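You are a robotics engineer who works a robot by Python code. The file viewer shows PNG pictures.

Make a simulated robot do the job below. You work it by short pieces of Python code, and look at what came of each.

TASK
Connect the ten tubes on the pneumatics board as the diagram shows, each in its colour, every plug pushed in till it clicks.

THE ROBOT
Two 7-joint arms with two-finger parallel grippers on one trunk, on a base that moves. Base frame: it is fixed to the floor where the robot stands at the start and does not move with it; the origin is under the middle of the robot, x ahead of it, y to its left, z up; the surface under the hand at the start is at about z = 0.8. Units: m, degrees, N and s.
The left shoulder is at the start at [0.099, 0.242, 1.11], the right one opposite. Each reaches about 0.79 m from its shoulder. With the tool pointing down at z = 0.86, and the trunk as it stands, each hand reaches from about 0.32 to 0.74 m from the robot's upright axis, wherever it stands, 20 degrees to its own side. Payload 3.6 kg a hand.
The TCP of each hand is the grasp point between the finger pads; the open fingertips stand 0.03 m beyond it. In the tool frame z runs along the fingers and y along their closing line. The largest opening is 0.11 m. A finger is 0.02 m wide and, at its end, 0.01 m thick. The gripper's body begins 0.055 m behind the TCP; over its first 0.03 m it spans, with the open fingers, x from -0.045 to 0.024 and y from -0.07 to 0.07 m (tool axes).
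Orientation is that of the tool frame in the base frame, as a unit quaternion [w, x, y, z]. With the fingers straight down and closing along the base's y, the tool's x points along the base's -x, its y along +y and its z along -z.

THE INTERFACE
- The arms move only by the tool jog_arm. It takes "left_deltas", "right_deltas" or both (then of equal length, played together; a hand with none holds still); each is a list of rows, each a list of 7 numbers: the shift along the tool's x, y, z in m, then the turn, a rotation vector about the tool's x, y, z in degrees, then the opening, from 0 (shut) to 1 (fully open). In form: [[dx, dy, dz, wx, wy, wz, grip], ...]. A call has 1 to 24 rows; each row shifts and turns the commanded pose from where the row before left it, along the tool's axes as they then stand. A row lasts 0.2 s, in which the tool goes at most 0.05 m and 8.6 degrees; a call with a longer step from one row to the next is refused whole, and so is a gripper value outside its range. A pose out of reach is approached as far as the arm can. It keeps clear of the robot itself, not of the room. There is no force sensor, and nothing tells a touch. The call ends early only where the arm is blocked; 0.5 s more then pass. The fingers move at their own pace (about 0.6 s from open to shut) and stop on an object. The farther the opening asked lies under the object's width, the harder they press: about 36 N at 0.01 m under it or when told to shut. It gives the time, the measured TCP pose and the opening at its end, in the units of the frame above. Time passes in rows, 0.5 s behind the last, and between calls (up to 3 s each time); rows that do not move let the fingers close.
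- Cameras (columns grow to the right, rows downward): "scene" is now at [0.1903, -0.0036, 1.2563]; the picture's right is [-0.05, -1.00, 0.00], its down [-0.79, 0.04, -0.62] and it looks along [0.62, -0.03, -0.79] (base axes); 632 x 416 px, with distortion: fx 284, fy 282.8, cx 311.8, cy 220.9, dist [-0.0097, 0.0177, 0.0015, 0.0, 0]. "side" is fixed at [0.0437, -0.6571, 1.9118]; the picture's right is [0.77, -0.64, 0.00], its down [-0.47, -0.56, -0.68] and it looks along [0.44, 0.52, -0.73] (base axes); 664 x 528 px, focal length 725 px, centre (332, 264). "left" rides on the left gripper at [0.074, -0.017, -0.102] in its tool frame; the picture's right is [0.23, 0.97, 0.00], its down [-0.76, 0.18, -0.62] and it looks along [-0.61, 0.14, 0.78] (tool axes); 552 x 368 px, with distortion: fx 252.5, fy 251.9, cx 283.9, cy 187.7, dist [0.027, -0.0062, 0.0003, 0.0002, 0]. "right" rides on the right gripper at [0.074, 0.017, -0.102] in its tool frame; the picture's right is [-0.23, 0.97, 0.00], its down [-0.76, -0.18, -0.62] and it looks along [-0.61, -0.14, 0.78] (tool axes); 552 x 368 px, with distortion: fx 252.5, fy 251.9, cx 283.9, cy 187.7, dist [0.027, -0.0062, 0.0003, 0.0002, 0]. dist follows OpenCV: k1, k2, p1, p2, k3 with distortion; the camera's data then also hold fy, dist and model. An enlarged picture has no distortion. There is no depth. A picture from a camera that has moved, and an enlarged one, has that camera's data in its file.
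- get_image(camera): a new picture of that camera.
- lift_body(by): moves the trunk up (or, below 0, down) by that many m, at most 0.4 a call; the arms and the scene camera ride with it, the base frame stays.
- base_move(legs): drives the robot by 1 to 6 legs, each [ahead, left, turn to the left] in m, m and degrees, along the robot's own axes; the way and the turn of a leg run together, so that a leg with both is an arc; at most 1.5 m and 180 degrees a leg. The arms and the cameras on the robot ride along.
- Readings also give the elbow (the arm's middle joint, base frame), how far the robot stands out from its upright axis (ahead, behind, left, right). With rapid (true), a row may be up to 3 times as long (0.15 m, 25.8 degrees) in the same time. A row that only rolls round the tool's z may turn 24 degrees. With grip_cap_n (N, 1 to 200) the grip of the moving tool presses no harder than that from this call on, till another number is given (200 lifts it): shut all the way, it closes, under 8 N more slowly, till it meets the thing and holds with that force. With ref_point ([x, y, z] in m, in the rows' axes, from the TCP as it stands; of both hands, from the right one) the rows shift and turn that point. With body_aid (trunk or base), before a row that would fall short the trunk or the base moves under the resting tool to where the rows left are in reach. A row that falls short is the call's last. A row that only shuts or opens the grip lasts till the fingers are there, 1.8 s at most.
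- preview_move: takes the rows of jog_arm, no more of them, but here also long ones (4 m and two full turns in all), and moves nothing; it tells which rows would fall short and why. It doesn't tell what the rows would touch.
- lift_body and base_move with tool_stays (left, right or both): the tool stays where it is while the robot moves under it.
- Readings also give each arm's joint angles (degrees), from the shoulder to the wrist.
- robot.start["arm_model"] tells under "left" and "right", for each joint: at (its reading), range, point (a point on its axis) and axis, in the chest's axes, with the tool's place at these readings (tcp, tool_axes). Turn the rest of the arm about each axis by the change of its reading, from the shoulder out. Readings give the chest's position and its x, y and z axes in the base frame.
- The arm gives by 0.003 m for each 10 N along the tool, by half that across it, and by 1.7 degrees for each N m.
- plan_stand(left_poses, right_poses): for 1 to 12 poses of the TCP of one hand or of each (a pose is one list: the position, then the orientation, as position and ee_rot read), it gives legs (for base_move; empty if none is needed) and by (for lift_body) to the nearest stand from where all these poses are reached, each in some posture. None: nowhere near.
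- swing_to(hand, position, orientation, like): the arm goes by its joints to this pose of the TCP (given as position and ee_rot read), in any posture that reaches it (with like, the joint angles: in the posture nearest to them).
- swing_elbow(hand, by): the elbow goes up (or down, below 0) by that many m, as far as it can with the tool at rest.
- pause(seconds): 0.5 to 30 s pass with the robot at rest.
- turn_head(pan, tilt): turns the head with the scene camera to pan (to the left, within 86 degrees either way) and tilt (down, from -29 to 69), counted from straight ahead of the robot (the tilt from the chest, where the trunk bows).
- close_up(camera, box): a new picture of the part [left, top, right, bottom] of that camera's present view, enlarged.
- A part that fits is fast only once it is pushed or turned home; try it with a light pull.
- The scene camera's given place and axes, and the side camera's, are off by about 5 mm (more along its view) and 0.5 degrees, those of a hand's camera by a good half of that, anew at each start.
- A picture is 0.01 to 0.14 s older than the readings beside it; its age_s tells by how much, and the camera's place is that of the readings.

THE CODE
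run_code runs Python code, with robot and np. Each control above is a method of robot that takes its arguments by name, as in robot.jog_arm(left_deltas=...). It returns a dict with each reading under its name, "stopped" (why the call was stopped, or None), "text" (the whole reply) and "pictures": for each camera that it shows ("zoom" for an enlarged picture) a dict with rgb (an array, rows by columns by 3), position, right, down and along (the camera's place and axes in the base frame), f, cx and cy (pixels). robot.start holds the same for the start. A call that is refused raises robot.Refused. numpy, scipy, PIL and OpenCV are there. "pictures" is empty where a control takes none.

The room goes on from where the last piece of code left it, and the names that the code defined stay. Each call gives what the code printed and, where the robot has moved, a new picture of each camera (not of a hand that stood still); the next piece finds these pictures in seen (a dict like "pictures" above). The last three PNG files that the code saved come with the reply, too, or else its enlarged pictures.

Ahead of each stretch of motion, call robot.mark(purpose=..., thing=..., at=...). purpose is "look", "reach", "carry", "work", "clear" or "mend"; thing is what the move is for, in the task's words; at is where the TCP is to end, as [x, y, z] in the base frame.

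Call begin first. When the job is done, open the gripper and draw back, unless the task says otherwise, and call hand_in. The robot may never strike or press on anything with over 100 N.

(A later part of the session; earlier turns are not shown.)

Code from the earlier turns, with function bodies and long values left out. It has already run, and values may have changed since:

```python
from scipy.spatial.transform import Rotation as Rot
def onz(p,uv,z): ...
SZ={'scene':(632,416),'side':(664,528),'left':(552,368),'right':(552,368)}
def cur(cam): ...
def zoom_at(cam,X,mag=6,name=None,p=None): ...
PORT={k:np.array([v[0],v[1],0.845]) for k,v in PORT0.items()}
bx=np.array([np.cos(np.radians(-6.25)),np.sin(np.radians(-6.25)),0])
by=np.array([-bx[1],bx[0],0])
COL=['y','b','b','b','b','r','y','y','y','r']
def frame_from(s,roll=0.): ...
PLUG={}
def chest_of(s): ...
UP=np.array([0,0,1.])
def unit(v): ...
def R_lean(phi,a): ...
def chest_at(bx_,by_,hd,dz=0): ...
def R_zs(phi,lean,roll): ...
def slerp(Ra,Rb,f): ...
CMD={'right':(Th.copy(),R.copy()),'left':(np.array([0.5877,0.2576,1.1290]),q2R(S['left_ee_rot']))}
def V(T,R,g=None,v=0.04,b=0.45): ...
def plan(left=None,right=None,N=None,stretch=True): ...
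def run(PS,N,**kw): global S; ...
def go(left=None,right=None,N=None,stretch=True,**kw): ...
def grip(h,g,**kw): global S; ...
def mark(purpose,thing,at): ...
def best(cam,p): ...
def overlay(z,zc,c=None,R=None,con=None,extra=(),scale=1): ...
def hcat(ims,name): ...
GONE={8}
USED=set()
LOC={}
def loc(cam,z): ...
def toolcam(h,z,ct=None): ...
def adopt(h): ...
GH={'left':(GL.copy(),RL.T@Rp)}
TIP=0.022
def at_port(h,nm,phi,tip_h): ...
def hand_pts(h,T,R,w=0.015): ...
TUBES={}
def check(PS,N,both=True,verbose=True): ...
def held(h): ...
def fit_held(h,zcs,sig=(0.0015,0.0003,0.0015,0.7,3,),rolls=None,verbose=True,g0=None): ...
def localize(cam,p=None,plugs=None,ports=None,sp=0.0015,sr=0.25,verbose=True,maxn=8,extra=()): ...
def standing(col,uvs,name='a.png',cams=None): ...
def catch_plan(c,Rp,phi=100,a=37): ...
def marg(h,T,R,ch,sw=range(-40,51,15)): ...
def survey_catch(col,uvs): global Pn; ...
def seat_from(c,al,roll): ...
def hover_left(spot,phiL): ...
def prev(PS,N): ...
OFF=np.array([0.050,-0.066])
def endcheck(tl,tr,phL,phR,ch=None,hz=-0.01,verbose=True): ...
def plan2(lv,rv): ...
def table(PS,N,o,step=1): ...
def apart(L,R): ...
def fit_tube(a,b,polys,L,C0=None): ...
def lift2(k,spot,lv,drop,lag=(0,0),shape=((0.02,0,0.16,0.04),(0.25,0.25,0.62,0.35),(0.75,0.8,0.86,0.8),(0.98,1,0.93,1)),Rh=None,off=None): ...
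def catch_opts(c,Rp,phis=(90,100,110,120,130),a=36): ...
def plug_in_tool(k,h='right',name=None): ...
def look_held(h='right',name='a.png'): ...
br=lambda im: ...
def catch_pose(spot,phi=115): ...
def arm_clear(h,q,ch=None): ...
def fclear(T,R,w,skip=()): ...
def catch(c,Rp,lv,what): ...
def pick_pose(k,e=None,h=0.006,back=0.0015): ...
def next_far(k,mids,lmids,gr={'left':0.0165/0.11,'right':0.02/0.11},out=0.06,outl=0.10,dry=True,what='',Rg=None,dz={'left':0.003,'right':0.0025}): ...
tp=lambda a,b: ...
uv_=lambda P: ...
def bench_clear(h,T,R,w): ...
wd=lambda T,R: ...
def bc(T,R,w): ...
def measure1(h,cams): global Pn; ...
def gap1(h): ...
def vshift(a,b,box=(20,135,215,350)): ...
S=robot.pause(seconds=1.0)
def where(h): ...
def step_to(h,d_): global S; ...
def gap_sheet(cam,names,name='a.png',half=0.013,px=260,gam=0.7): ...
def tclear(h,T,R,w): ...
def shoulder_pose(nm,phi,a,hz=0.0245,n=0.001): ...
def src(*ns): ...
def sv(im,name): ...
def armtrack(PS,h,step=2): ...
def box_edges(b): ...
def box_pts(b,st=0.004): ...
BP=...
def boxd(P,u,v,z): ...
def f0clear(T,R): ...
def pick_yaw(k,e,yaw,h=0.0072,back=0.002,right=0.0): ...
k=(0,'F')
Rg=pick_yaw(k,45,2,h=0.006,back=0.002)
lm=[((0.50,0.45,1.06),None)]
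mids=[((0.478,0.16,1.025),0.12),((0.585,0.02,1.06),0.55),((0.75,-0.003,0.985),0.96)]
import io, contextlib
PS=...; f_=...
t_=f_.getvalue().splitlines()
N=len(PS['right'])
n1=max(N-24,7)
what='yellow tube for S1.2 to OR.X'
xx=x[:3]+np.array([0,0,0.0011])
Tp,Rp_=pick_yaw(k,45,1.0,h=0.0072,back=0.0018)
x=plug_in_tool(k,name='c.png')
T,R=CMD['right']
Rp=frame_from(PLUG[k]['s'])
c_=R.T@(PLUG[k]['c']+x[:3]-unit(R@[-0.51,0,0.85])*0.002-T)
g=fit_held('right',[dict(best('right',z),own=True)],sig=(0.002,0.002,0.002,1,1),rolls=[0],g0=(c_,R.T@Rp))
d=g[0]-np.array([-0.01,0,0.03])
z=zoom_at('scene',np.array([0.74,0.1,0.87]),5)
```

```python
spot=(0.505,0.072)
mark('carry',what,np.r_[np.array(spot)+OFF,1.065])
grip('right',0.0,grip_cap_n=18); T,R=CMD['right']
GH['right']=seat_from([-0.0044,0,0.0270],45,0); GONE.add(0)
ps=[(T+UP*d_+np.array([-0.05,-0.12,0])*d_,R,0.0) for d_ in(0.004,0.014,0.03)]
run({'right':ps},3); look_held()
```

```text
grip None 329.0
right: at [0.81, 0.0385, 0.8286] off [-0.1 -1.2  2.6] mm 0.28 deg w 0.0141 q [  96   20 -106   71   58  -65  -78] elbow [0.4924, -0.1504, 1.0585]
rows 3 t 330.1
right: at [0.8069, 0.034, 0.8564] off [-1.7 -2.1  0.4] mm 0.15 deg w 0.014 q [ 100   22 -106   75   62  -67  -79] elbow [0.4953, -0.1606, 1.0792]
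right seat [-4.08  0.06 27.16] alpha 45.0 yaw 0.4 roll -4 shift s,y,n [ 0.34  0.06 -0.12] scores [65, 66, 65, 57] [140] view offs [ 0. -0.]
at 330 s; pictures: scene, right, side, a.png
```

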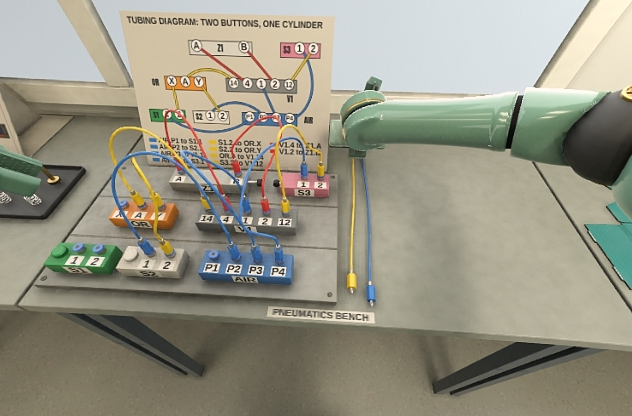

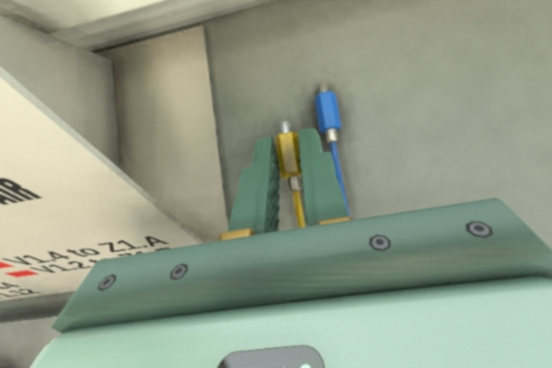

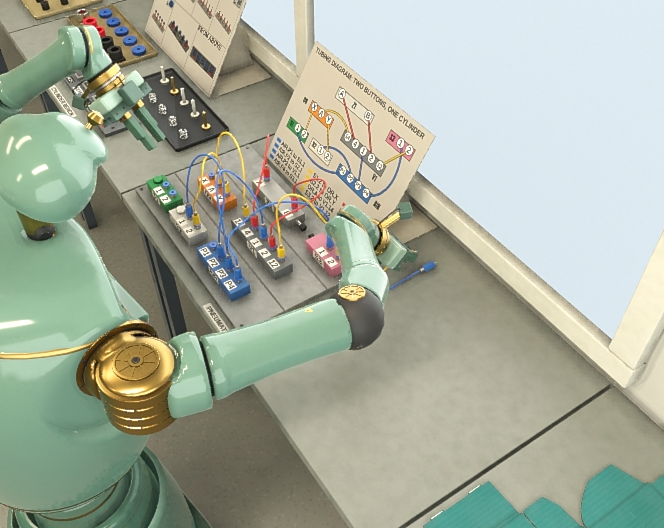

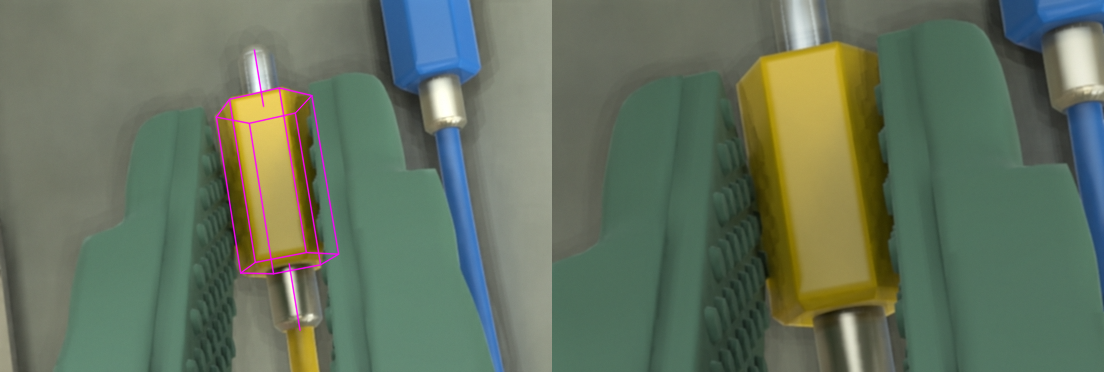

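```python
localize('scene',maxn=1,verbose=False)
zA=zoom_at('scene',np.array([0.55,0.33,0.95]),2.5); zAc=loc('scene',zA)
zB=zoom_at('side',np.array([0.55,0.33,0.94]),4); zBc=best('side',zB)
ex=[s for k_ in('B2','B3','Y3') for s in zip(TUBES[k_][:-1],TUBES[k_][1:])]
sv(overlay(zA,zAc,extra=ex),'a.png'); sv(overlay(zB,zBc,extra=ex),'b.png'); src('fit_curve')
```

```text
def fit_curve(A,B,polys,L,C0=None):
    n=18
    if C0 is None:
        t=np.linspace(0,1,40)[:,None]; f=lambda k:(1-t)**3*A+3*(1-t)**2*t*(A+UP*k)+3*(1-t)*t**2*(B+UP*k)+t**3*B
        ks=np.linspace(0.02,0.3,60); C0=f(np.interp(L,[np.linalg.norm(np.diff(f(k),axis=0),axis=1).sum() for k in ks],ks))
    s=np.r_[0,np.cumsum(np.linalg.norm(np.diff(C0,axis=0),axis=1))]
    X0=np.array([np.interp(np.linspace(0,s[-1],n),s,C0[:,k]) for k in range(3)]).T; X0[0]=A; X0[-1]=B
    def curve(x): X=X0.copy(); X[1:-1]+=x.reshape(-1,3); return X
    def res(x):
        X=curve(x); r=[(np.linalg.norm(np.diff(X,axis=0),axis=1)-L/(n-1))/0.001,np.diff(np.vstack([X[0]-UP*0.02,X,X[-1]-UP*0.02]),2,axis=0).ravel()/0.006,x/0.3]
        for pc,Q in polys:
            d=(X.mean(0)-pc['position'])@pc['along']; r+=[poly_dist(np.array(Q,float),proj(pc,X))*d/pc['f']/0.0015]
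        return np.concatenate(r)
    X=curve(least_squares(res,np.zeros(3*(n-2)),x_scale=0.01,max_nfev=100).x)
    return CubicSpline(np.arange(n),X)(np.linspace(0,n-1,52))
at 330 s; pictures: a.png, b.png
```

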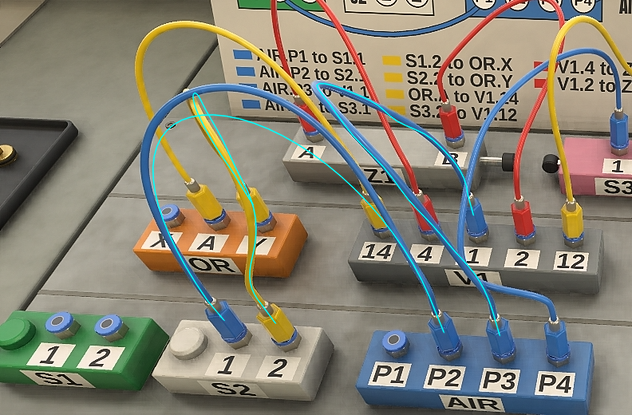

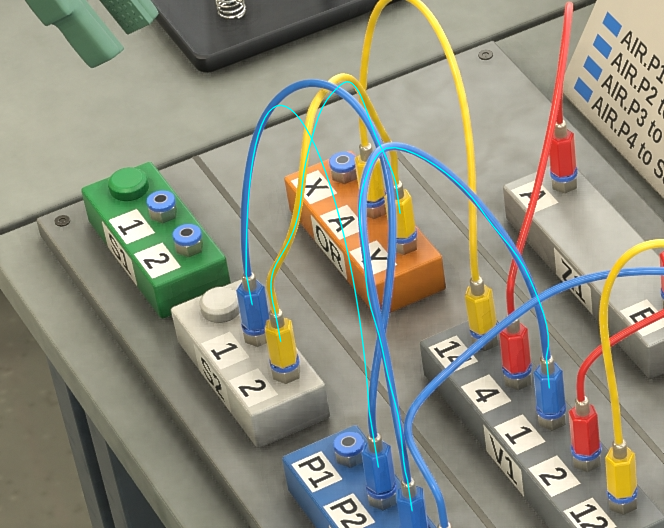

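```python
pA=[(422,280),(400,235),(378,195),(355,155),(330,122),(300,101),(260,90),(215,88),(180,98),(157,122),(147,160),(154,200),(172,243),(195,283)]
pB=[(374,410),(377,365),(384,310),(390,250),(390,195),(380,150),(360,110),(335,90),(305,82),(280,94),(260,130),(249,185),(246,240)]
TUBES['B2']=fit_tube('P2','S2.1',[(zAc,pA),(zBc,pB)],0.348)
ex=list(zip(TUBES['B2'][:-1],TUBES['B2'][1:])); hcat([overlay(zA,zAc,extra=ex),overlay(zB,zBc,extra=ex)],'a.png'); print(np.round(TUBES['B2'][::4],3))
Rh45=R_zs(200,30,-60)@Rot.from_euler('y',-11,degrees=True).as_matrix()
hv=hover_left(spot,120)
lv=[V((0.492,0.34,1.10),R_lean(118,38)),V((0.472,0.2,1.07),hv['R']),hv]
PS,N=lift2(k,spot,lv,0.245,lag=(0.003,0.0),shape=((0.03,0.15,0.16,0.04),(0.25,0.45,0.58,0.35),(0.75,0.85,0.845,0.8),(0.98,1,0.925,1)),Rh=Rh45)
o=check(PS,N); table(PS,N,o,1); prev(PS,N); armtrack(PS,'right'); armtrack(PS,'left'); print([f0clear(*p[:2]).min() for p in PS['right'][:10]])
for phi in(110,120,130):
    T,R=catch_pose((0.5,0.073),phi); print(phi,tclear('left',T,R,0.028),marg('left',T,R,chest_of(S)),np.round(T+R@[0.083,-0.019,-0.113],3))
```

```text
[[0.521 0.267 0.862]
 [0.524 0.268 0.897]
 [0.534 0.274 0.923]
 [0.546 0.282 0.947]
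 [0.559 0.291 0.97 ]
 [0.571 0.303 0.992]
 [0.579 0.325 1.006]
 [0.582 0.351 1.012]
 [0.576 0.378 1.011]
 [0.566 0.397 0.995]
 [0.557 0.407 0.97 ]
 [0.55  0.411 0.944]
 [0.544 0.412 0.918]
 [0.538 0.41  0.891]]
hands apart min 125 | ferrules apart max 536 end 194 | left: over things 47 diagram 276 tubes 45 | right: over things 29 diagram 37 tubes 23
0 [0.499 0.439 1.064] [0.806 0.035 0.868] [355 536 185 359  66  29  37  23]
1 [0.498 0.418 1.072] [0.799 0.031 0.892] [337 512 193 362  64  52  40  30]
2 [0.496 0.396 1.08 ] [0.786 0.028 0.919] [319 482 201 365  67  78  47  49]
3 [0.494 0.374 1.087] [0.772 0.025 0.944] [303 453 208 368  73 100  62  67]
4 [0.492 0.352 1.091] [0.758 0.022 0.966] [289 423 213 370  74 121  80  81]
5 [0.49  0.329 1.092] [0.741 0.019 0.984] [275 392 214 371  64 137 101  95]
6 [0.487 0.306 1.091] [0.722 0.015 0.999] [262 362 213 370  57 151 123 109]
7 [0.484 0.283 1.088] [0.701 0.012 1.011] [250 330 209 369  55 163 145 124]
8 [0.481 0.261 1.083] [0.68  0.009 1.021] [238 300 205 368  57 173 168 132]
9 [0.478 0.239 1.076] [0.658 0.006 1.031] [213 269 198 365  63 182 192 137]
10 [0.476 0.219 1.066] [0.636 0.003 1.041] [186 239 187 359  69 191 215 145]
11 [0.474 0.201 1.052] [0.613 0.    1.049] [166 212 173 351  75 201 239 155]
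12 [0.474 0.185 1.035] [ 0.591 -0.003  1.057] [155 189 157 341  70 209 262 166]
13 [0.473 0.172 1.016] [ 0.571 -0.005  1.063] [139 174 138 330  60 215 282 177]
14 [0.474 0.161 0.996] [ 0.556 -0.007  1.068] [128 168 118 318  52 221 297 186]
15 [0.474 0.15  0.976] [ 0.549 -0.007  1.074] [125 169  97 305  47 227 306 191]
16 [0.475 0.139 0.955] [ 0.547 -0.007  1.078] [129 176  77 293  45 232 310 194]
17 [0.475 0.128 0.935] [ 0.546 -0.007  1.083] [136 187  57 282  45 236 313 196]
18 [0.476 0.123 0.925] [ 0.545 -0.007  1.085] [142 194  47 276  45 238 314 197]
rows 19 every row is in reach
right [(1, 46, 0, 'Y1', 81), (3, 50, 0, 'Y1', 122), (5, 49, 0, 'Y1', 166), (7, 41, 0, 'Y1', 205), (9, 31, 0, 'Y1', 244), (11, 22, 0, 'Y1', 283), (13, 14, 0, 'Y1', 318), (15, 10, 0, 'Y1', 339), (17, 10, 0, 'Y1', 346), (18, 10, 0, 'Y1', 347)] [111  61 -69 133 117 -96  24] [ 0.38 -0.34  1.14]
left [(1, 18, 0, 'B2', 238), (3, 15, 0, 'B2', 235), (5, 12, 0, 'B2', 230), (7, 10, 0, 'B2', 220), (9, 9, 0, 'B3', 203), (11, 8, 0, 'B3', 178), (13, 8, 0, 'B3', 146), (15, 8, 0, 'B3', 114), (17, 10, 0, 'B3', 86), (18, 12, 0, 'B3', 80)] [ 88  23 -83 130  79 -86  69] [0.45 0.51 1.03]
[np.float64(29.3), np.float64(47.1), np.float64(66.8), np.float64(81.2), np.float64(96.6), np.float64(105.6), np.float64(114.9), np.float64(125.9), np.float64(139.2), np.float64(155.2)]
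110 {'B4': 11} 28 [0.431 0.208 0.878]
120 {'B4': 10} 25 [0.408 0.194 0.878]
130 {'B4': 20} 24 [0.389 0.176 0.878]
at 330 s; pictures: scene, side, a.png
```

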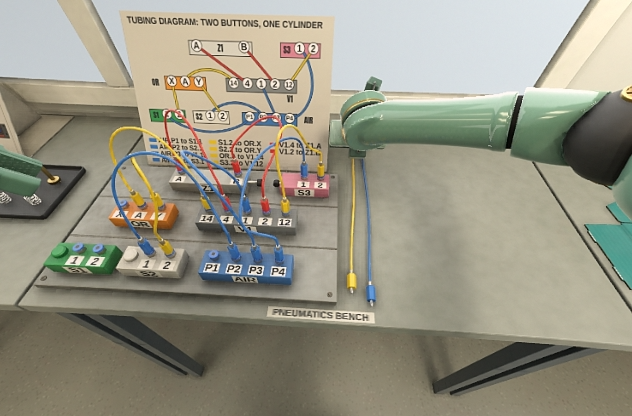

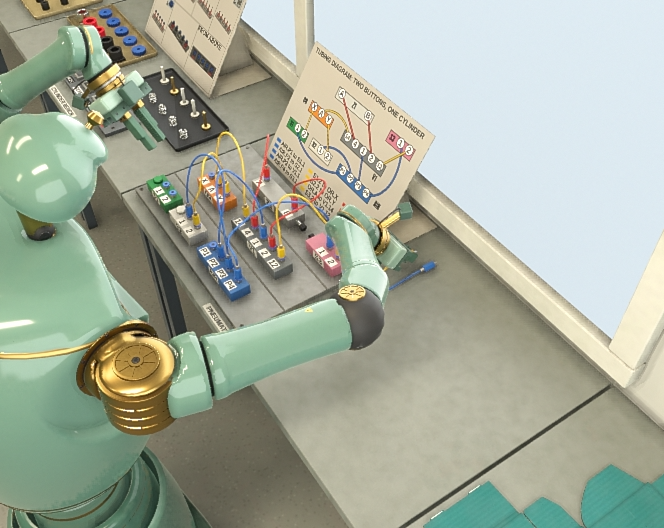

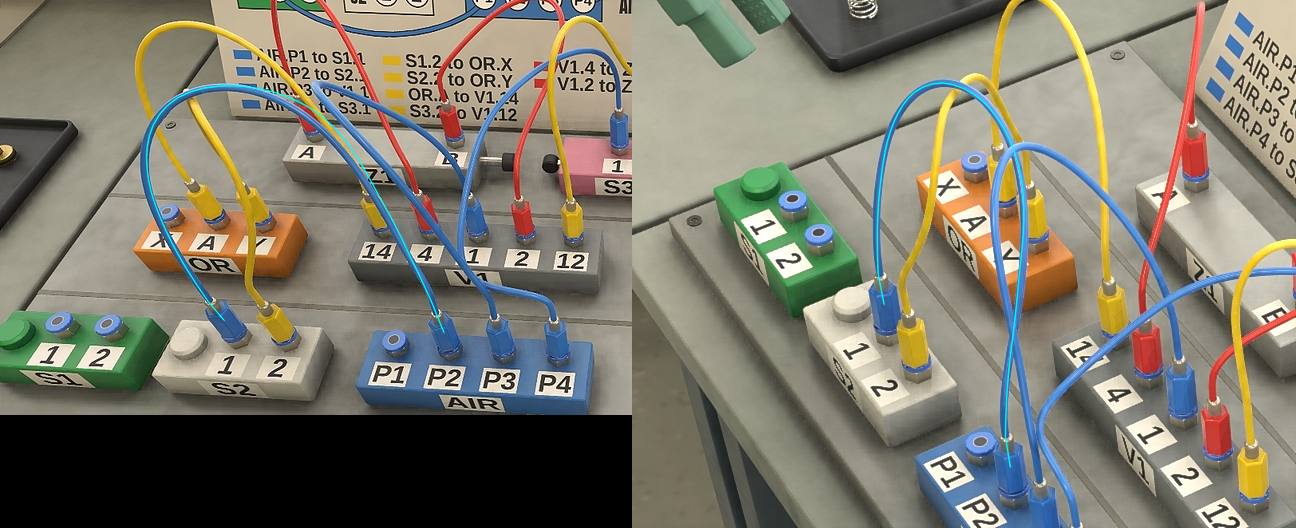

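```python
lv=[V((0.502,0.34,1.105),R_lean(118,38)),V((0.485,0.2,1.08),hv['R']),hv]
PS,N=lift2(k,spot,lv,0.245,lag=(0.003,0.0),shape=((0.03,0.12,0.16,0.04),(0.25,0.4,0.58,0.35),(0.75,0.85,0.845,0.8),(0.98,1,0.925,1)),Rh=Rh45)
o=check(PS,N); print([f0clear(*p[:2]).min() for p in PS['right'][:4]])
mark('carry',what,PS['right'][-1][0]); run(PS,N)
```

```text
hands apart min 122 | ferrules apart max 536 end 194 | left: over things 47 diagram 276 tubes 45 | right: over things 29 diagram 37 tubes 23
[np.float64(29.1), np.float64(46.9), np.float64(66.0), np.float64(80.4)]
rows 19 t 335.0
left: at [0.4774, 0.1219, 0.9265] off [ 1.7 -0.9  1.5] mm 0.27 deg w 0.0405 q [  71   19  -67  130   82 -103   66] elbow [0.4281, 0.4831, 0.9557]
right: at [0.5419, -0.0079, 1.0864] off [-3.  -0.6  1.3] mm 0.16 deg w 0.014 q [130  63 -90 134 116 -83  19] elbow [0.3558, -0.3418, 1.1826]
at 335 s; pictures: scene, right, left, side
```

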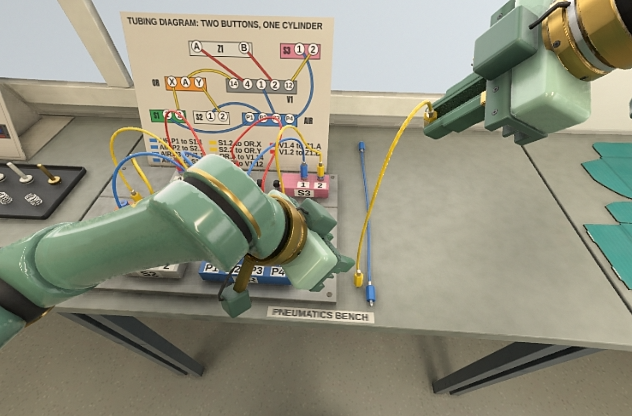

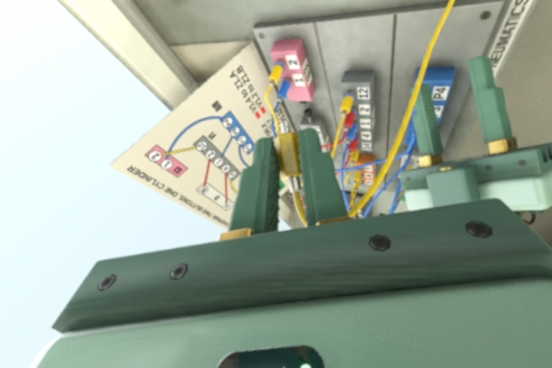

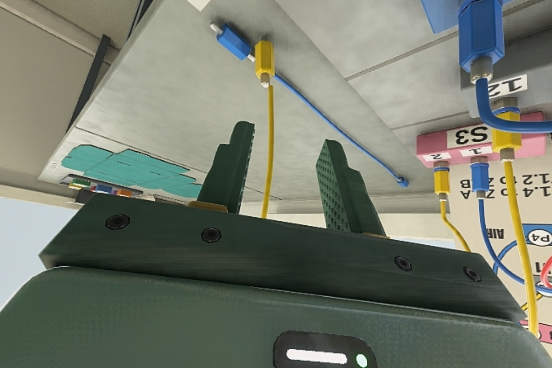

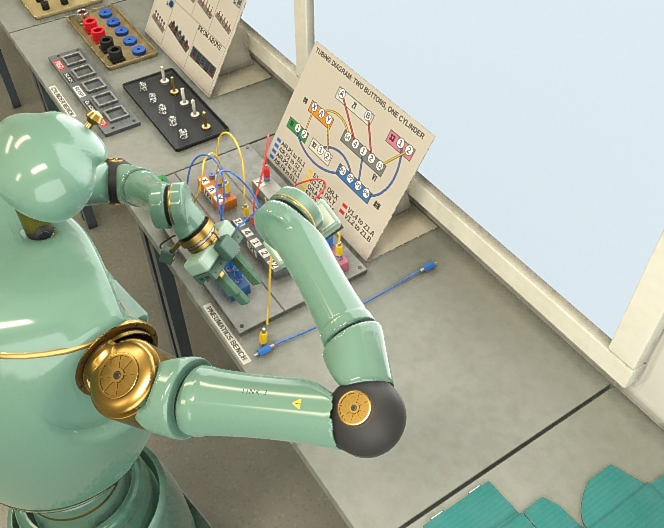

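```python
c,Rp=survey_catch(COL[0],{'left':(264,58),'scene':(359,279),'side':(264,338)})
catch_opts(c,Rp,phis=(90,100,110,120,130))
for phi in(100,110,120,130):
    lv=catch_plan(c,Rp,phi,36); T,R=lv[-1]['T'],lv[-1]['R']; P,r=hand_pts('left',T,R,0.028)
    print(phi,tclear('left',T,R,0.028),'N1',np.round(1000*(np.linalg.norm(P-PLUG[(1,'N')]['c'],axis=1)-r).min()))
```

```text
left seen [(1, 'N')] dropped [] rms 0.02 
   true-cmd mm [1.7 0.6 0.3] deg [ 0.01 -0.1   0.12]
right seen [] dropped [] rms 0 
   true-cmd mm [0. 0. 0.] deg [-0.  0.  0.]
centre [0.542  0.11   0.7852] axis [ 0.1698  0.0204 -0.9853] tilt 9.8 inliers 0.99
rays [0.0017218384235815176, 0.003464073121130801, 0.005110308535051188] tip [0.5458 0.1105 0.7635] corner azimuth 20
right seat [-3.51  0.01 26.01] alpha 44.7 yaw -0.1 roll 1 shift s,y,n [-0.41  0.01 -1.21] scores [151, 141, 143, 103] [141, 107] view offs [-0.    0.    0.18  1.74]
held - standing [ 0.0155 -0.1049  0.2806]
90 roll 41 (np.float64(-26.9), np.float64(63.9)) 32.0 38
100 roll 50 (np.float64(-27.1), np.float64(61.0)) 28.1 34
110 roll 0 (np.float64(-27.2), np.float64(57.7)) 24.3 31
120 roll 10 (np.float64(-27.1), np.float64(55.3)) 20.9 28
130 roll 20 (np.float64(-26.9), np.float64(53.7)) 17.7 27
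100 {'Y1': 27, 'B4': -29, 'B3': -18, 'B2': 15} N1 76.0
110 {'B4': -15, 'B3': 1} N1 74.0
120 {'B4': 0, 'B3': 15} N1 71.0
130 {'B4': -5, 'B3': 12} N1 64.0
at 336 s; pictures: a.png, b.png
```

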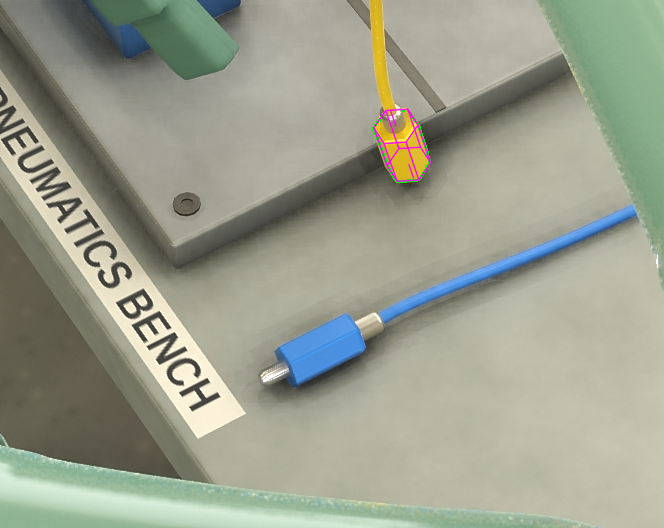

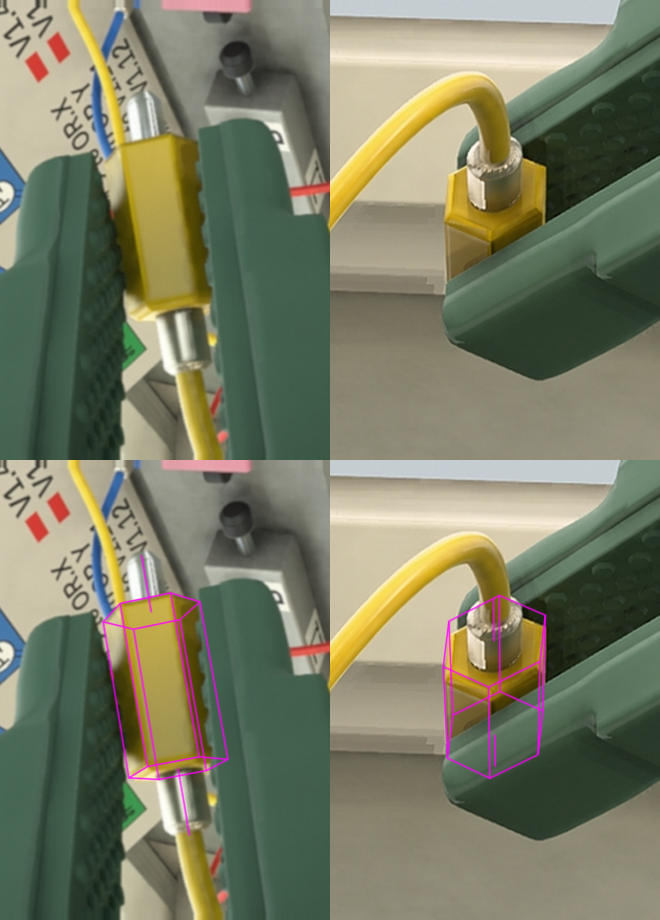

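```python
P_={c_:cur(c_) for c_ in SZ}
sv(np.hstack([P_['left']['rgb'],P_['right']['rgb']]),'a.png'); sv(P_['scene']['rgb'],'b.png'); sv(P_['side']['rgb'],'c.png')
```

```text
at 336 s; pictures: a.png, b.png, c.png
```

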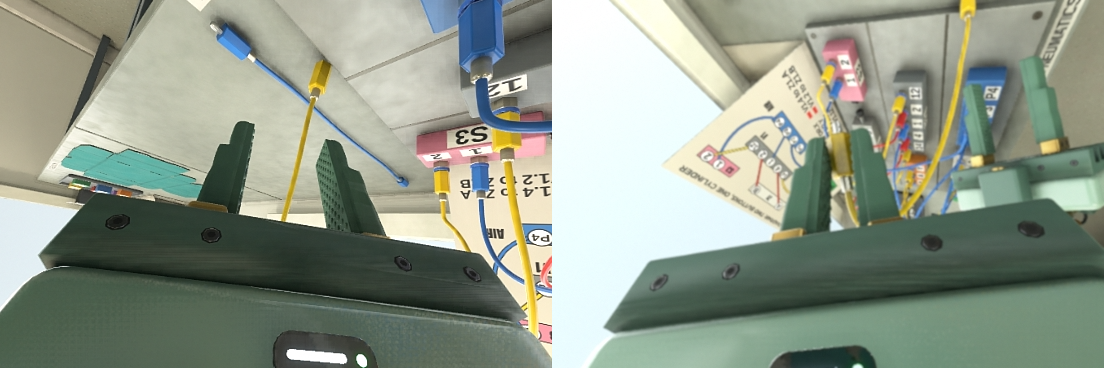

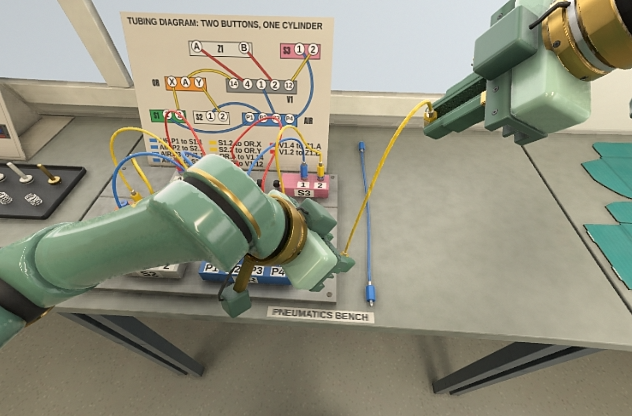

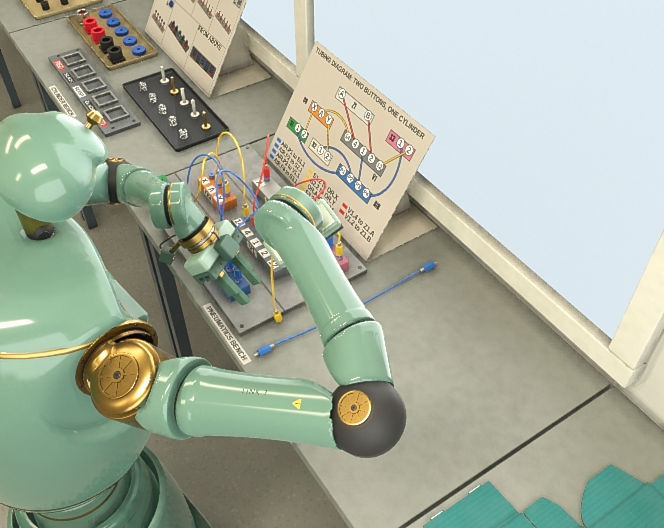

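```python
GH['right']=seat_from([-0.0042,0,0.0271],44.9,0)
c,Rp=standing(COL[0],{'left':(320,75),'side':(278,317)})
print('uv centre',[(c-PORT['P4'])@v for v in(bx,by)],'tip',[(c+Rp[:,0]*TIP-PORT['P4'])@v for v in(bx,by)],'held-standing',held('right')[0]-c)
z=zoom_at('right',c,5); z2=zoom_at('scene',c,6); hcat([br(z['rgb']),br(z2['rgb'])],'b.png')
```

```text
centre [0.5268 0.0868 0.82  ] axis [ 0.18    0.0071 -0.9836] tilt 10.4 inliers 0.84
rays [0.00025504423152881354, 0.00025504423152874426] tip [0.5308 0.087  0.7983] corner azimuth 17
uv centre [np.float64(0.02521758533013164), np.float64(-0.10595202343449549)] tip [np.float64(0.029135875365414763), np.float64(-0.105364724810642)] held-standing [ 0.0312 -0.0807  0.2451]
at 336 s; pictures: a.png, b.png
```

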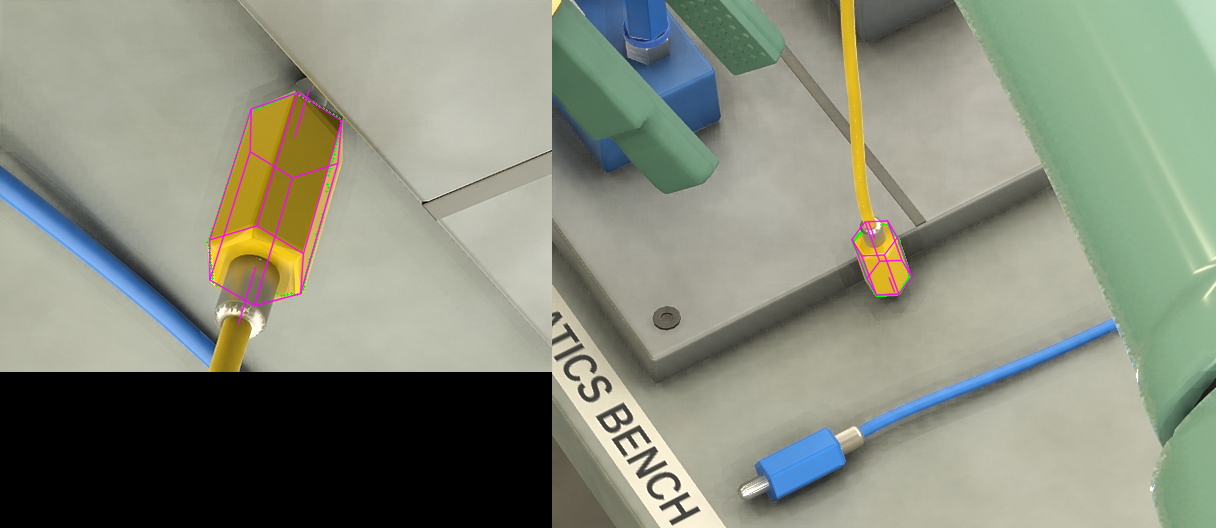

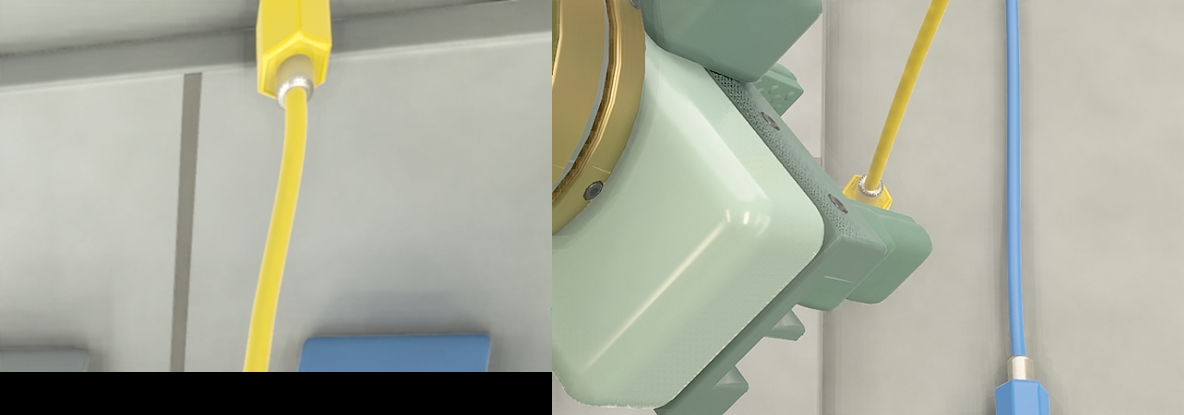

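```python
def fing_pts(T,R,w):
    P=np.array([[x_,sg*(w/2+f*(0.010 if z_>0.012 else 0.0148+(0.012-z_)*0.09)),z_] for sg in(1,-1) for x_ in np.linspace(-.01,.01,8) for f in(0,0.5,0.8,1) for z_ in np.r_[np.arange(-0.05,0.0121,0.002),np.arange(0.014,0.0301,0.002)]])
    return T+P@R.T
def body_clear(T,R,keys=None):
    P=T+BP@R.T; out={}
    for k_,C in TUBES.items():
        d=np.linalg.norm(P[::2,None]-C[None],axis=2).min()-0.002
        if d<0.04: out[k_]=int(d*1000)
    pl=1
    for nm in USED:
        D=P-PORT[nm]
        for r,h0,h1 in((0.0085,-0.011,0.024),(0.004,0.024,0.034)):
            dr=np.hypot(D[:,0],D[:,1])-r; dh=np.maximum(h0-D[:,2],D[:,2]-h1); pl=min(pl,np.where((dr>0)&(dh>0),np.hypot(dr,dh),np.maximum(dr,dh)).min())
    out['plugs']=int(pl*1000); return out
for a_ in(36,33):
  for phi in(95,105,115,125,135):
    lv=catch_plan(c,Rp,phi,a_); T,R=lv[-1]['T'],lv[-1]['R']; M=R.T@Rp; rl=np.degrees(np.arctan2(M[:,1]@np.cross(M[:,0],[0,1,0]),M[1,1]))%60
    print(a_,phi,'roll',round(rl),'finger-board',[round(1000*boxd(fing_pts(T,R,w),(-0.058,0.245),(-0.0952,0.4),(0.7,0.813)),1) for w in(0.026,0.022,0.014)],body_clear(T,R),body_clear(lv[0]['T'],R),'cam',np.round(T+R@[0.083,-0.019,-0.113],3),marg('left',T,R,chest_of(S)))
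print(np.round(TUBES['B4'][-16:],3))
```

```text
36 95 roll 47 finger-board [np.float64(1.7), np.float64(1.7), np.float64(2.1)] {'Y1': 34, 'B4': 8, 'B3': 11, 'plugs': 20} {'Y1': 36, 'B4': 19, 'B3': 17, 'plugs': 27} cam [0.484 0.233 0.877] 32
36 105 roll 57 finger-board [np.float64(0.3), np.float64(-0.0), np.float64(0.2)] {'B4': 10, 'B3': 26, 'plugs': 18} {'B4': 17, 'B3': 27, 'plugs': 25} cam [0.46  0.225 0.873] 28
36 115 roll 7 finger-board [np.float64(-0.7), np.float64(-0.3), np.float64(-0.5)] {'B4': 5, 'B3': 28, 'plugs': 13} {'B4': 12, 'B3': 23, 'plugs': 21} cam [0.438 0.213 0.869] 26
36 125 roll 17 finger-board [np.float64(-1.1), np.float64(-0.7), np.float64(-1.3)] {'B4': 1, 'B3': 30, 'plugs': 6} {'B4': 3, 'B3': 26, 'plugs': 18} cam [0.417 0.198 0.865] 24
36 135 roll 27 finger-board [np.float64(-1.5), np.float64(-1.4), np.float64(-1.7)] {'B4': 4, 'B3': 37, 'plugs': 1} {'B4': 12, 'B3': 35, 'plugs': 17} cam [0.4   0.179 0.861] 24
33 95 roll 47 finger-board [np.float64(1.6), np.float64(1.6), np.float64(1.7)] {'Y1': 36, 'B4': 15, 'B3': 21, 'plugs': 26} {'Y1': 37, 'B4': 26, 'B3': 26, 'plugs': 33} cam [0.483 0.229 0.885] 32
33 105 roll 57 finger-board [np.float64(0.5), np.float64(0.3), np.float64(0.1)] {'B4': 17, 'B3': 34, 'plugs': 24} {'B4': 23, 'B3': 35, 'plugs': 31} cam [0.46  0.222 0.881] 29
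33 115 roll 7 finger-board [np.float64(-0.6), np.float64(-0.1), np.float64(-0.6)] {'B4': 11, 'B3': 34, 'plugs': 19} {'B4': 18, 'B3': 30, 'plugs': 27} cam [0.438 0.21  0.876] 27
33 125 roll 17 finger-board [np.float64(-0.9), np.float64(-1.0), np.float64(-1.1)] {'B4': 4, 'B3': 34, 'plugs': 11} {'B4': 9, 'B3': 31, 'plugs': 23} cam [0.418 0.195 0.873] 25
33 135 roll 27 finger-board [np.float64(-1.3), np.float64(-1.6), np.float64(-1.4)] {'B4': 4, 'B3': 39, 'plugs': 4} {'B4': 12, 'B3': 37, 'plugs': 21} cam [0.401 0.176 0.869] 25
[[0.546 0.252 0.916]
 [0.539 0.251 0.914]
 [0.533 0.248 0.913]
 [0.528 0.243 0.912]
 [0.524 0.238 0.911]
 [0.521 0.232 0.911]
 [0.519 0.225 0.911]
 [0.517 0.218 0.911]
 [0.517 0.212 0.909]
 [0.517 0.205 0.907]
 [0.516 0.2   0.903]
 [0.516 0.196 0.899]
 [0.515 0.194 0.892]
 [0.513 0.195 0.884]
 [0.513 0.195 0.872]
 [0.513 0.195 0.862]]
at 336 s; pictures: none, as the robot has not moved
```

```python
adopt('left') if np.any(LOC['left']['d']) else None
lv=catch_plan(c-Rp[:,0]*0.0012,Rp,100,34); lv[0]['g']=0.026/0.11; lv[1]['g']=0.024/0.11
PS,N=plan(lv); o=check(PS,N)
for i in range(N):
    T,R,g_=PS['left'][i][:3]; print(i,np.round(T,3),round(g_*110),np.round(o[i,[0,4]]),round(1000*boxd(fing_pts(T,R,g_*0.11),(-0.058,0.245),(-0.0952,0.4),(0.7,0.813)),1),body_clear(T,R),tclear('left',T,R,g_*0.11))
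armtrack(PS,'left')
```

```text
hands apart min 142 | ferrules apart max 251 end 251 | left: over things -16 diagram 218 tubes 16 | right: over things 238 diagram 314 tubes 197
0 [0.483 0.122 0.917] 38 [142.  41.] 73.2 {'B3': 36, 'plugs': 63} {}
1 [0.495 0.12  0.9  ] 33 [143.  35.] 54.5 {'B4': 32, 'B3': 33, 'plugs': 49} {}
2 [0.507 0.117 0.882] 29 [145.  27.] 35.2 {'B4': 26, 'B3': 35, 'plugs': 36} {'B4': 26}
3 [0.514 0.113 0.866] 26 [148.  23.] 19.4 {'B4': 21, 'B3': 31, 'plugs': 30} {'B4': 22}
4 [0.517 0.108 0.856] 25 [151.  23.] 10.0 {'B4': 19, 'B3': 26, 'plugs': 27} {'B4': 22, 'B3': 25}
5 [0.519 0.103 0.846] 24 [155.  19.] 5.6 {'B4': 18, 'B3': 25, 'plugs': 24} {'B4': 18, 'B3': 23}
6 [0.52  0.101 0.841] 24 [157.  16.] 1.7 {'B4': 17, 'B3': 24, 'plugs': 24} {'B4': 16, 'B3': 22}
left [(1, 15, 0, 'B3', 56), (3, 20, 0, 'B3', 26), (5, 27, 0, 'B3', 18), (6, 30, 0, 'B3', 17)] [ 69  19 -76 113  72 -81  25] [0.42 0.48 0.94]
at 336 s; pictures: none, as the robot has not moved
```

```python
catch(c,Rp,lv,what)
print(arm_clear('left',np.radians(S['left_joint angles'])))
```

```text
rows 7 t 337.7
left: at [0.5187, 0.0993, 0.8429] off [-1.8 -1.2  1.5] mm 0.42 deg w 0.0245 q [ 63  17 -70 113  73 -87  22] elbow [0.4048, 0.4726, 0.9182]
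left seat [ 0.86  1.2  26.05] alpha 34.2 yaw 1.3 roll 49 shift s,y,n [-0.02  1.2  -0.24] scores [109] [167] view offs [ 0. -0.]
grip None 338.5
left: at [0.5184, 0.0991, 0.8443] off [-2.1 -1.4  2.9] mm 0.41 deg w 0.013 q [ 63  17 -70 113  73 -87  22] elbow [0.4048, 0.4726, 0.9182]
left seat [ 0.91 -0.04 26.97] alpha 33.4 yaw -0.1 roll -9 shift s,y,n [ 0.77 -0.04  0.24] scores [50, 40, 49, 50] [100] view offs [-0. -0.]
{'Y1': 96, 'B4': 48, 'R1': 129, 'R2': 144, 'Y2': 149, 'B3': 20, 'Y3': 57, 'B2': 49}
at 338 s; pictures: scene, left, side, a.png
```

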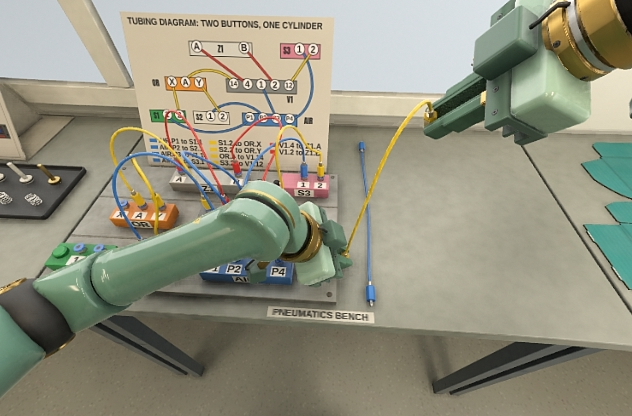

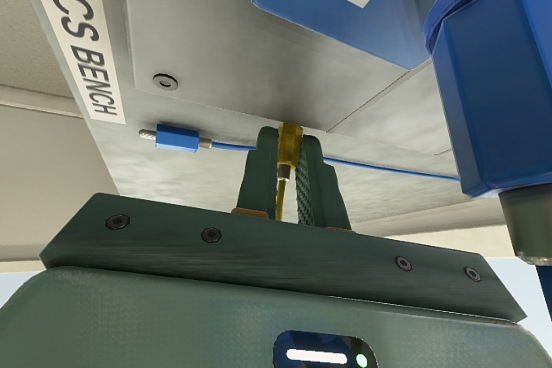

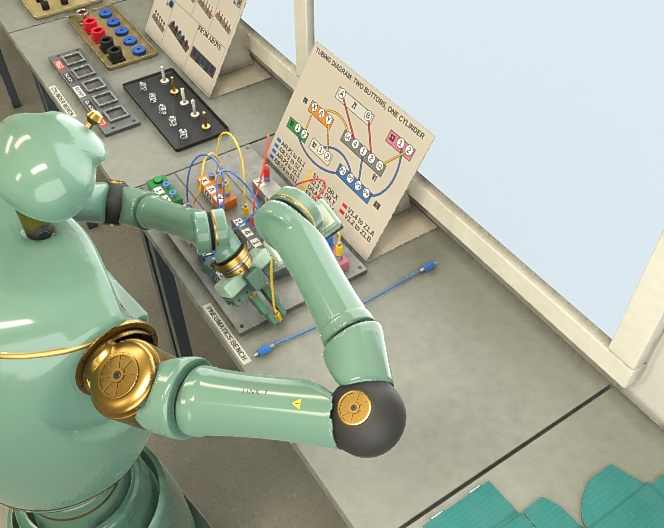

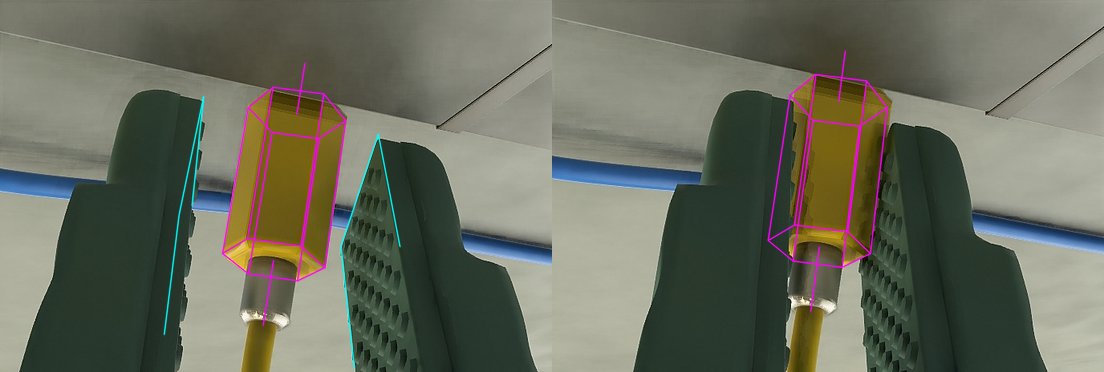

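```python
TGT={'left':'OR.X','right':'S1.2'}
ch_=chest_at(0.075,0.36,4)
for pl in(80,90,100,110):
    for pr in(180,190,200): endcheck('OR.X','S1.2',pl,pr,ch=ch_)
for pr in(175,180,185,190,195,200):
    T,R=at_port('right','S1.2',pr,-0.0115); print('R',pr,fclear(T,R,0.019),body_clear(T,R),'cam',np.round(T+R@[0.083,0.019,-0.113],3),bench_clear('right',T,R,0.014))
for pl in(80,90,100,110,120):
    T,R=at_port('left','OR.X',pl,-0.0115); print('L',pl,fclear(T,R,0.0135),fclear(T,R,0.019),body_clear(T,R),'cam',np.round(T+R@[0.083,-0.019,-0.113],3))
for b_ in((0.075,0.36,4),(0.08,0.38,3.3),(0.065,0.33,8),(0.06,0.30,12),(0.07,0.34,8)):
    c2=chest_at(*b_); print(b_,[(pr,marg('right',*at_port('right','S1.2',pr,-0.01),c2)) for pr in(180,185,190,195)],[(pl,marg('left',*at_port('left','OR.X',pl,-0.01),c2)) for pl in(90,100)])
ps=best('scene',P_['scene']); print('leg feet',onz(ps,(190,374),0),onz(ps,(440,390),0))
```

```text
80 180 apart 70 | left floor 6 diag 145 tubes 29 | right floor 2 tubes 43 margins 41 14
80 190 apart 69 | left floor 6 diag 145 tubes 29 | right floor 2 tubes 30 margins 41 19
80 200 apart 66 | left floor 6 diag 145 tubes 29 | right floor 2 tubes 18 margins 41 24
90 180 apart 64 | left floor 6 diag 151 tubes 29 | right floor 2 tubes 43 margins 47 14
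90 190 apart 68 | left floor 6 diag 151 tubes 29 | right floor 2 tubes 30 margins 47 19
90 200 apart 64 | left floor 6 diag 151 tubes 29 | right floor 2 tubes 18 margins 47 24
100 180 apart 53 | left floor 6 diag 152 tubes 26 | right floor 2 tubes 43 margins 50 14
100 190 apart 62 | left floor 6 diag 152 tubes 26 | right floor 2 tubes 30 margins 50 19
100 200 apart 63 | left floor 6 diag 152 tubes 26 | right floor 2 tubes 18 margins 50 24
110 180 apart 42 | left floor 6 diag 153 tubes 23 | right floor 2 tubes 43 margins 50 14
110 190 apart 51 | left floor 6 diag 153 tubes 23 | right floor 2 tubes 30 margins 50 19
110 200 apart 57 | left floor 6 diag 153 tubes 23 | right floor 2 tubes 18 margins 50 24
R 175 [np.float64(54.5), np.float64(57.8), np.float64(59.9)] {'plugs': 63} cam [0.388 0.528 0.898] 1
R 180 [np.float64(53.6), np.float64(56.4), np.float64(58.4)] {'plugs': 57} cam [0.386 0.514 0.898] 1
R 185 [np.float64(51.9), np.float64(54.7), np.float64(56.3)] {'plugs': 52} cam [0.385 0.5   0.898] 1
R 190 [np.float64(49.7), np.float64(52.5), np.float64(53.6)] {'B2': 33, 'plugs': 47} cam [0.385 0.486 0.898] 1
R 195 [np.float64(46.8), np.float64(49.6), np.float64(50.4)] {'B2': 26, 'plugs': 41} cam [0.386 0.472 0.898] 1
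R 200 [np.float64(43.5), np.float64(46.1), np.float64(47.0)] {'B2': 19, 'plugs': 36} cam [0.389 0.458 0.898] 1
L 80 [np.float64(17.7), np.float64(23.3), np.float64(30.2)] [np.float64(18.4), np.float64(23.8), np.float64(30.6)] {'Y2': 35, 'plugs': 79} cam [0.654 0.639 0.932]
L 90 [np.float64(17.4), np.float64(23.0), np.float64(29.9)] [np.float64(17.9), np.float64(23.4), np.float64(30.3)] {'Y2': 37, 'plugs': 79} cam [0.628 0.638 0.932]
L 100 [np.float64(16.1), np.float64(21.8), np.float64(28.8)] [np.float64(16.0), np.float64(21.7), np.float64(28.8)] {'Y2': 37, 'plugs': 79} cam [0.603 0.633 0.932]
L 110 [np.float64(13.8), np.float64(19.8), np.float64(26.9)] [np.float64(13.8), np.float64(19.8), np.float64(26.9)] {'Y2': 37, 'plugs': 77} cam [0.58  0.623 0.932]
L 120 [np.float64(11.1), np.float64(17.5), np.float64(24.5)] [np.float64(10.6), np.float64(17.1), np.float64(24.2)] {'Y2': 35, 'plugs': 76} cam [0.558 0.609 0.932]
(0.075, 0.36, 4) [(180, 14), (185, 17), (190, 19), (195, 22)] [(90, 47), (100, 50)]
(0.08, 0.38, 3.3) [(180, 17), (185, 19), (190, 22), (195, 24)] [(90, 48), (100, 52)]
(0.065, 0.33, 8) [(180, 14), (185, 16), (190, 19), (195, 21)] [(90, 44), (100, 46)]
(0.06, 0.3, 12) [(180, 14), (185, 16), (190, 18), (195, 21)] [(90, 39), (100, 43)]
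(0.07, 0.34, 8) [(180, 15), (185, 18), (190, 20), (195, 23)] [(90, 43), (100, 47)]
leg feet [0.5113 0.6201 0.    ] [ 0.4127 -0.3411  0.    ]
at 338 s; pictures: none, as the robot has not moved
```

```python
PHI={'left':97,'right':190}
b1=(0.075,0.35,4.0); b0=np.array(S['robot x, y, heading'])
def pre(T,R):
    Rz=Rot.from_euler('z',b0[2]-b1[2],degrees=True).as_matrix(); return np.r_[b0[:2],0]+Rz@(T-np.r_[b1[:2],0]),Rz@R
EL=at_port('left','OR.X',PHI['left'],0.012); ER=at_port('right','S1.2',PHI['right'],0.012)
AL=pre(np.array([0.635,0.505,1.10]),EL[1]); AR=pre(np.array([0.505,0.475,1.09]),ER[1]); print(AL[0],AR[0])
Rl,Rr=CMD['left'][1],CMD['right'][1]
lv=[V(CMD['left'][0]+np.array([-0.004,-0.012,0.06]),Rl,v=0.025),V((0.53,0.10,1.03),slerp(Rl,AL[1],0.6)),V((0.585,0.2,1.10),AL[1]),V(*AL)]
rv=[V((0.548,-0.03,1.095),slerp(Rr,AR[1],0.08)),V((0.535,-0.06,1.11),slerp(Rr,AR[1],0.45)),V((0.51,0.08,1.10),slerp(Rr,AR[1],0.85)),V(*AR)]
PS,N=plan2(lv,rv); o=check(PS,N); table(PS,N,o,1); prev(PS,N); armtrack(PS,'left'); armtrack(PS,'right')
print([body_clear(*p[:2]) for p in PS['left'][:8]])
```

```text
[0.6414 0.2992 1.1   ] [0.511  0.2708 1.09  ]
hands apart min 61 | ferrules apart max 246 end 111 | left: over things 4 diagram 225 tubes 24 | right: over things 213 diagram 316 tubes 48
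0 [0.52  0.098 0.854] [ 0.546 -0.012  1.087] [150 246   4 225  24 241 316 201]
1 [0.518 0.093 0.878] [ 0.547 -0.021  1.091] [139 230  35 232  26 245 320 211]
2 [0.518 0.091 0.907] [ 0.546 -0.03   1.095] [129 210  64 241  34 249 326 219]
3 [0.521 0.092 0.942] [ 0.544 -0.039  1.1  ] [122 189  99 254  41 254 334 228]
4 [0.525 0.096 0.981] [ 0.54  -0.048  1.104] [122 170 131 269  49 260 343 237]
5 [0.532 0.106 1.016] [ 0.535 -0.044  1.107] [109 153 152 280  59 263 347 236]
6 [0.544 0.126 1.045] [ 0.529 -0.023  1.107] [ 92 138 165 285  66 264 346 220]
7 [0.559 0.152 1.066] [0.522 0.013 1.105] [ 77 123 187 286  73 263 341 193]
8 [0.573 0.179 1.083] [0.516 0.052 1.102] [ 68 113 203 284  64 261 338 166]
9 [0.587 0.204 1.093] [0.513 0.092 1.1  ] [ 64 106 214 279  64 222 337 142]
10 [0.6   0.226 1.099] [0.511 0.132 1.097] [ 61 102 219 273  70 220 339 125]
11 [0.612 0.248 1.1  ] [0.51  0.171 1.095] [ 62  99 221 265  79 218 342 102]
12 [0.624 0.268 1.1  ] [0.511 0.211 1.093] [ 66 101 221 257  76 216 345  73]
13 [0.635 0.289 1.1  ] [0.511 0.251 1.091] [ 72 106 221 249  73 214 348  52]
14 [0.641 0.299 1.1  ] [0.511 0.271 1.09 ] [ 76 111 221 244  73 213 349  48]
rows 15 every row is in reach
left [(1, 28, 0, 'B3', 28), (3, 28, 0, 'B3', 43), (5, 29, 0, 'B3', 87), (7, 34, 0, 'B2', 126), (9, 30, 0, 'B2', 147), (11, 25, 0, 'B2', 156), (13, 22, 0, 'B2', 164), (14, 21, 0, 'B2', 166)] [ 103   34  -61   84  142 -112    4] [0.43 0.56 1.12]
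right [(1, 10, 0, 'Y1', 359), (3, 9, 0, 'Y1', 377), (5, 5, 0, 'Y1', 386), (7, 2, 0, 'Y1', 352), (9, 2, 0, 'B3', 304), (11, 8, 0, 'B3', 257), (13, 20, 0, 'B3', 227), (14, 19, 0, 'B3', 223)] [ 135   -3  -92  108  111 -107  140] [ 0.45 -0.03  1.27]
[{'B4': 26, 'B3': 30, 'plugs': 33}, {'plugs': 52}, {'plugs': 73}, {'plugs': 101}, {'plugs': 136}, {'plugs': 167}, {'plugs': 192}, {'plugs': 213}]
at 338 s; pictures: scene, side
```

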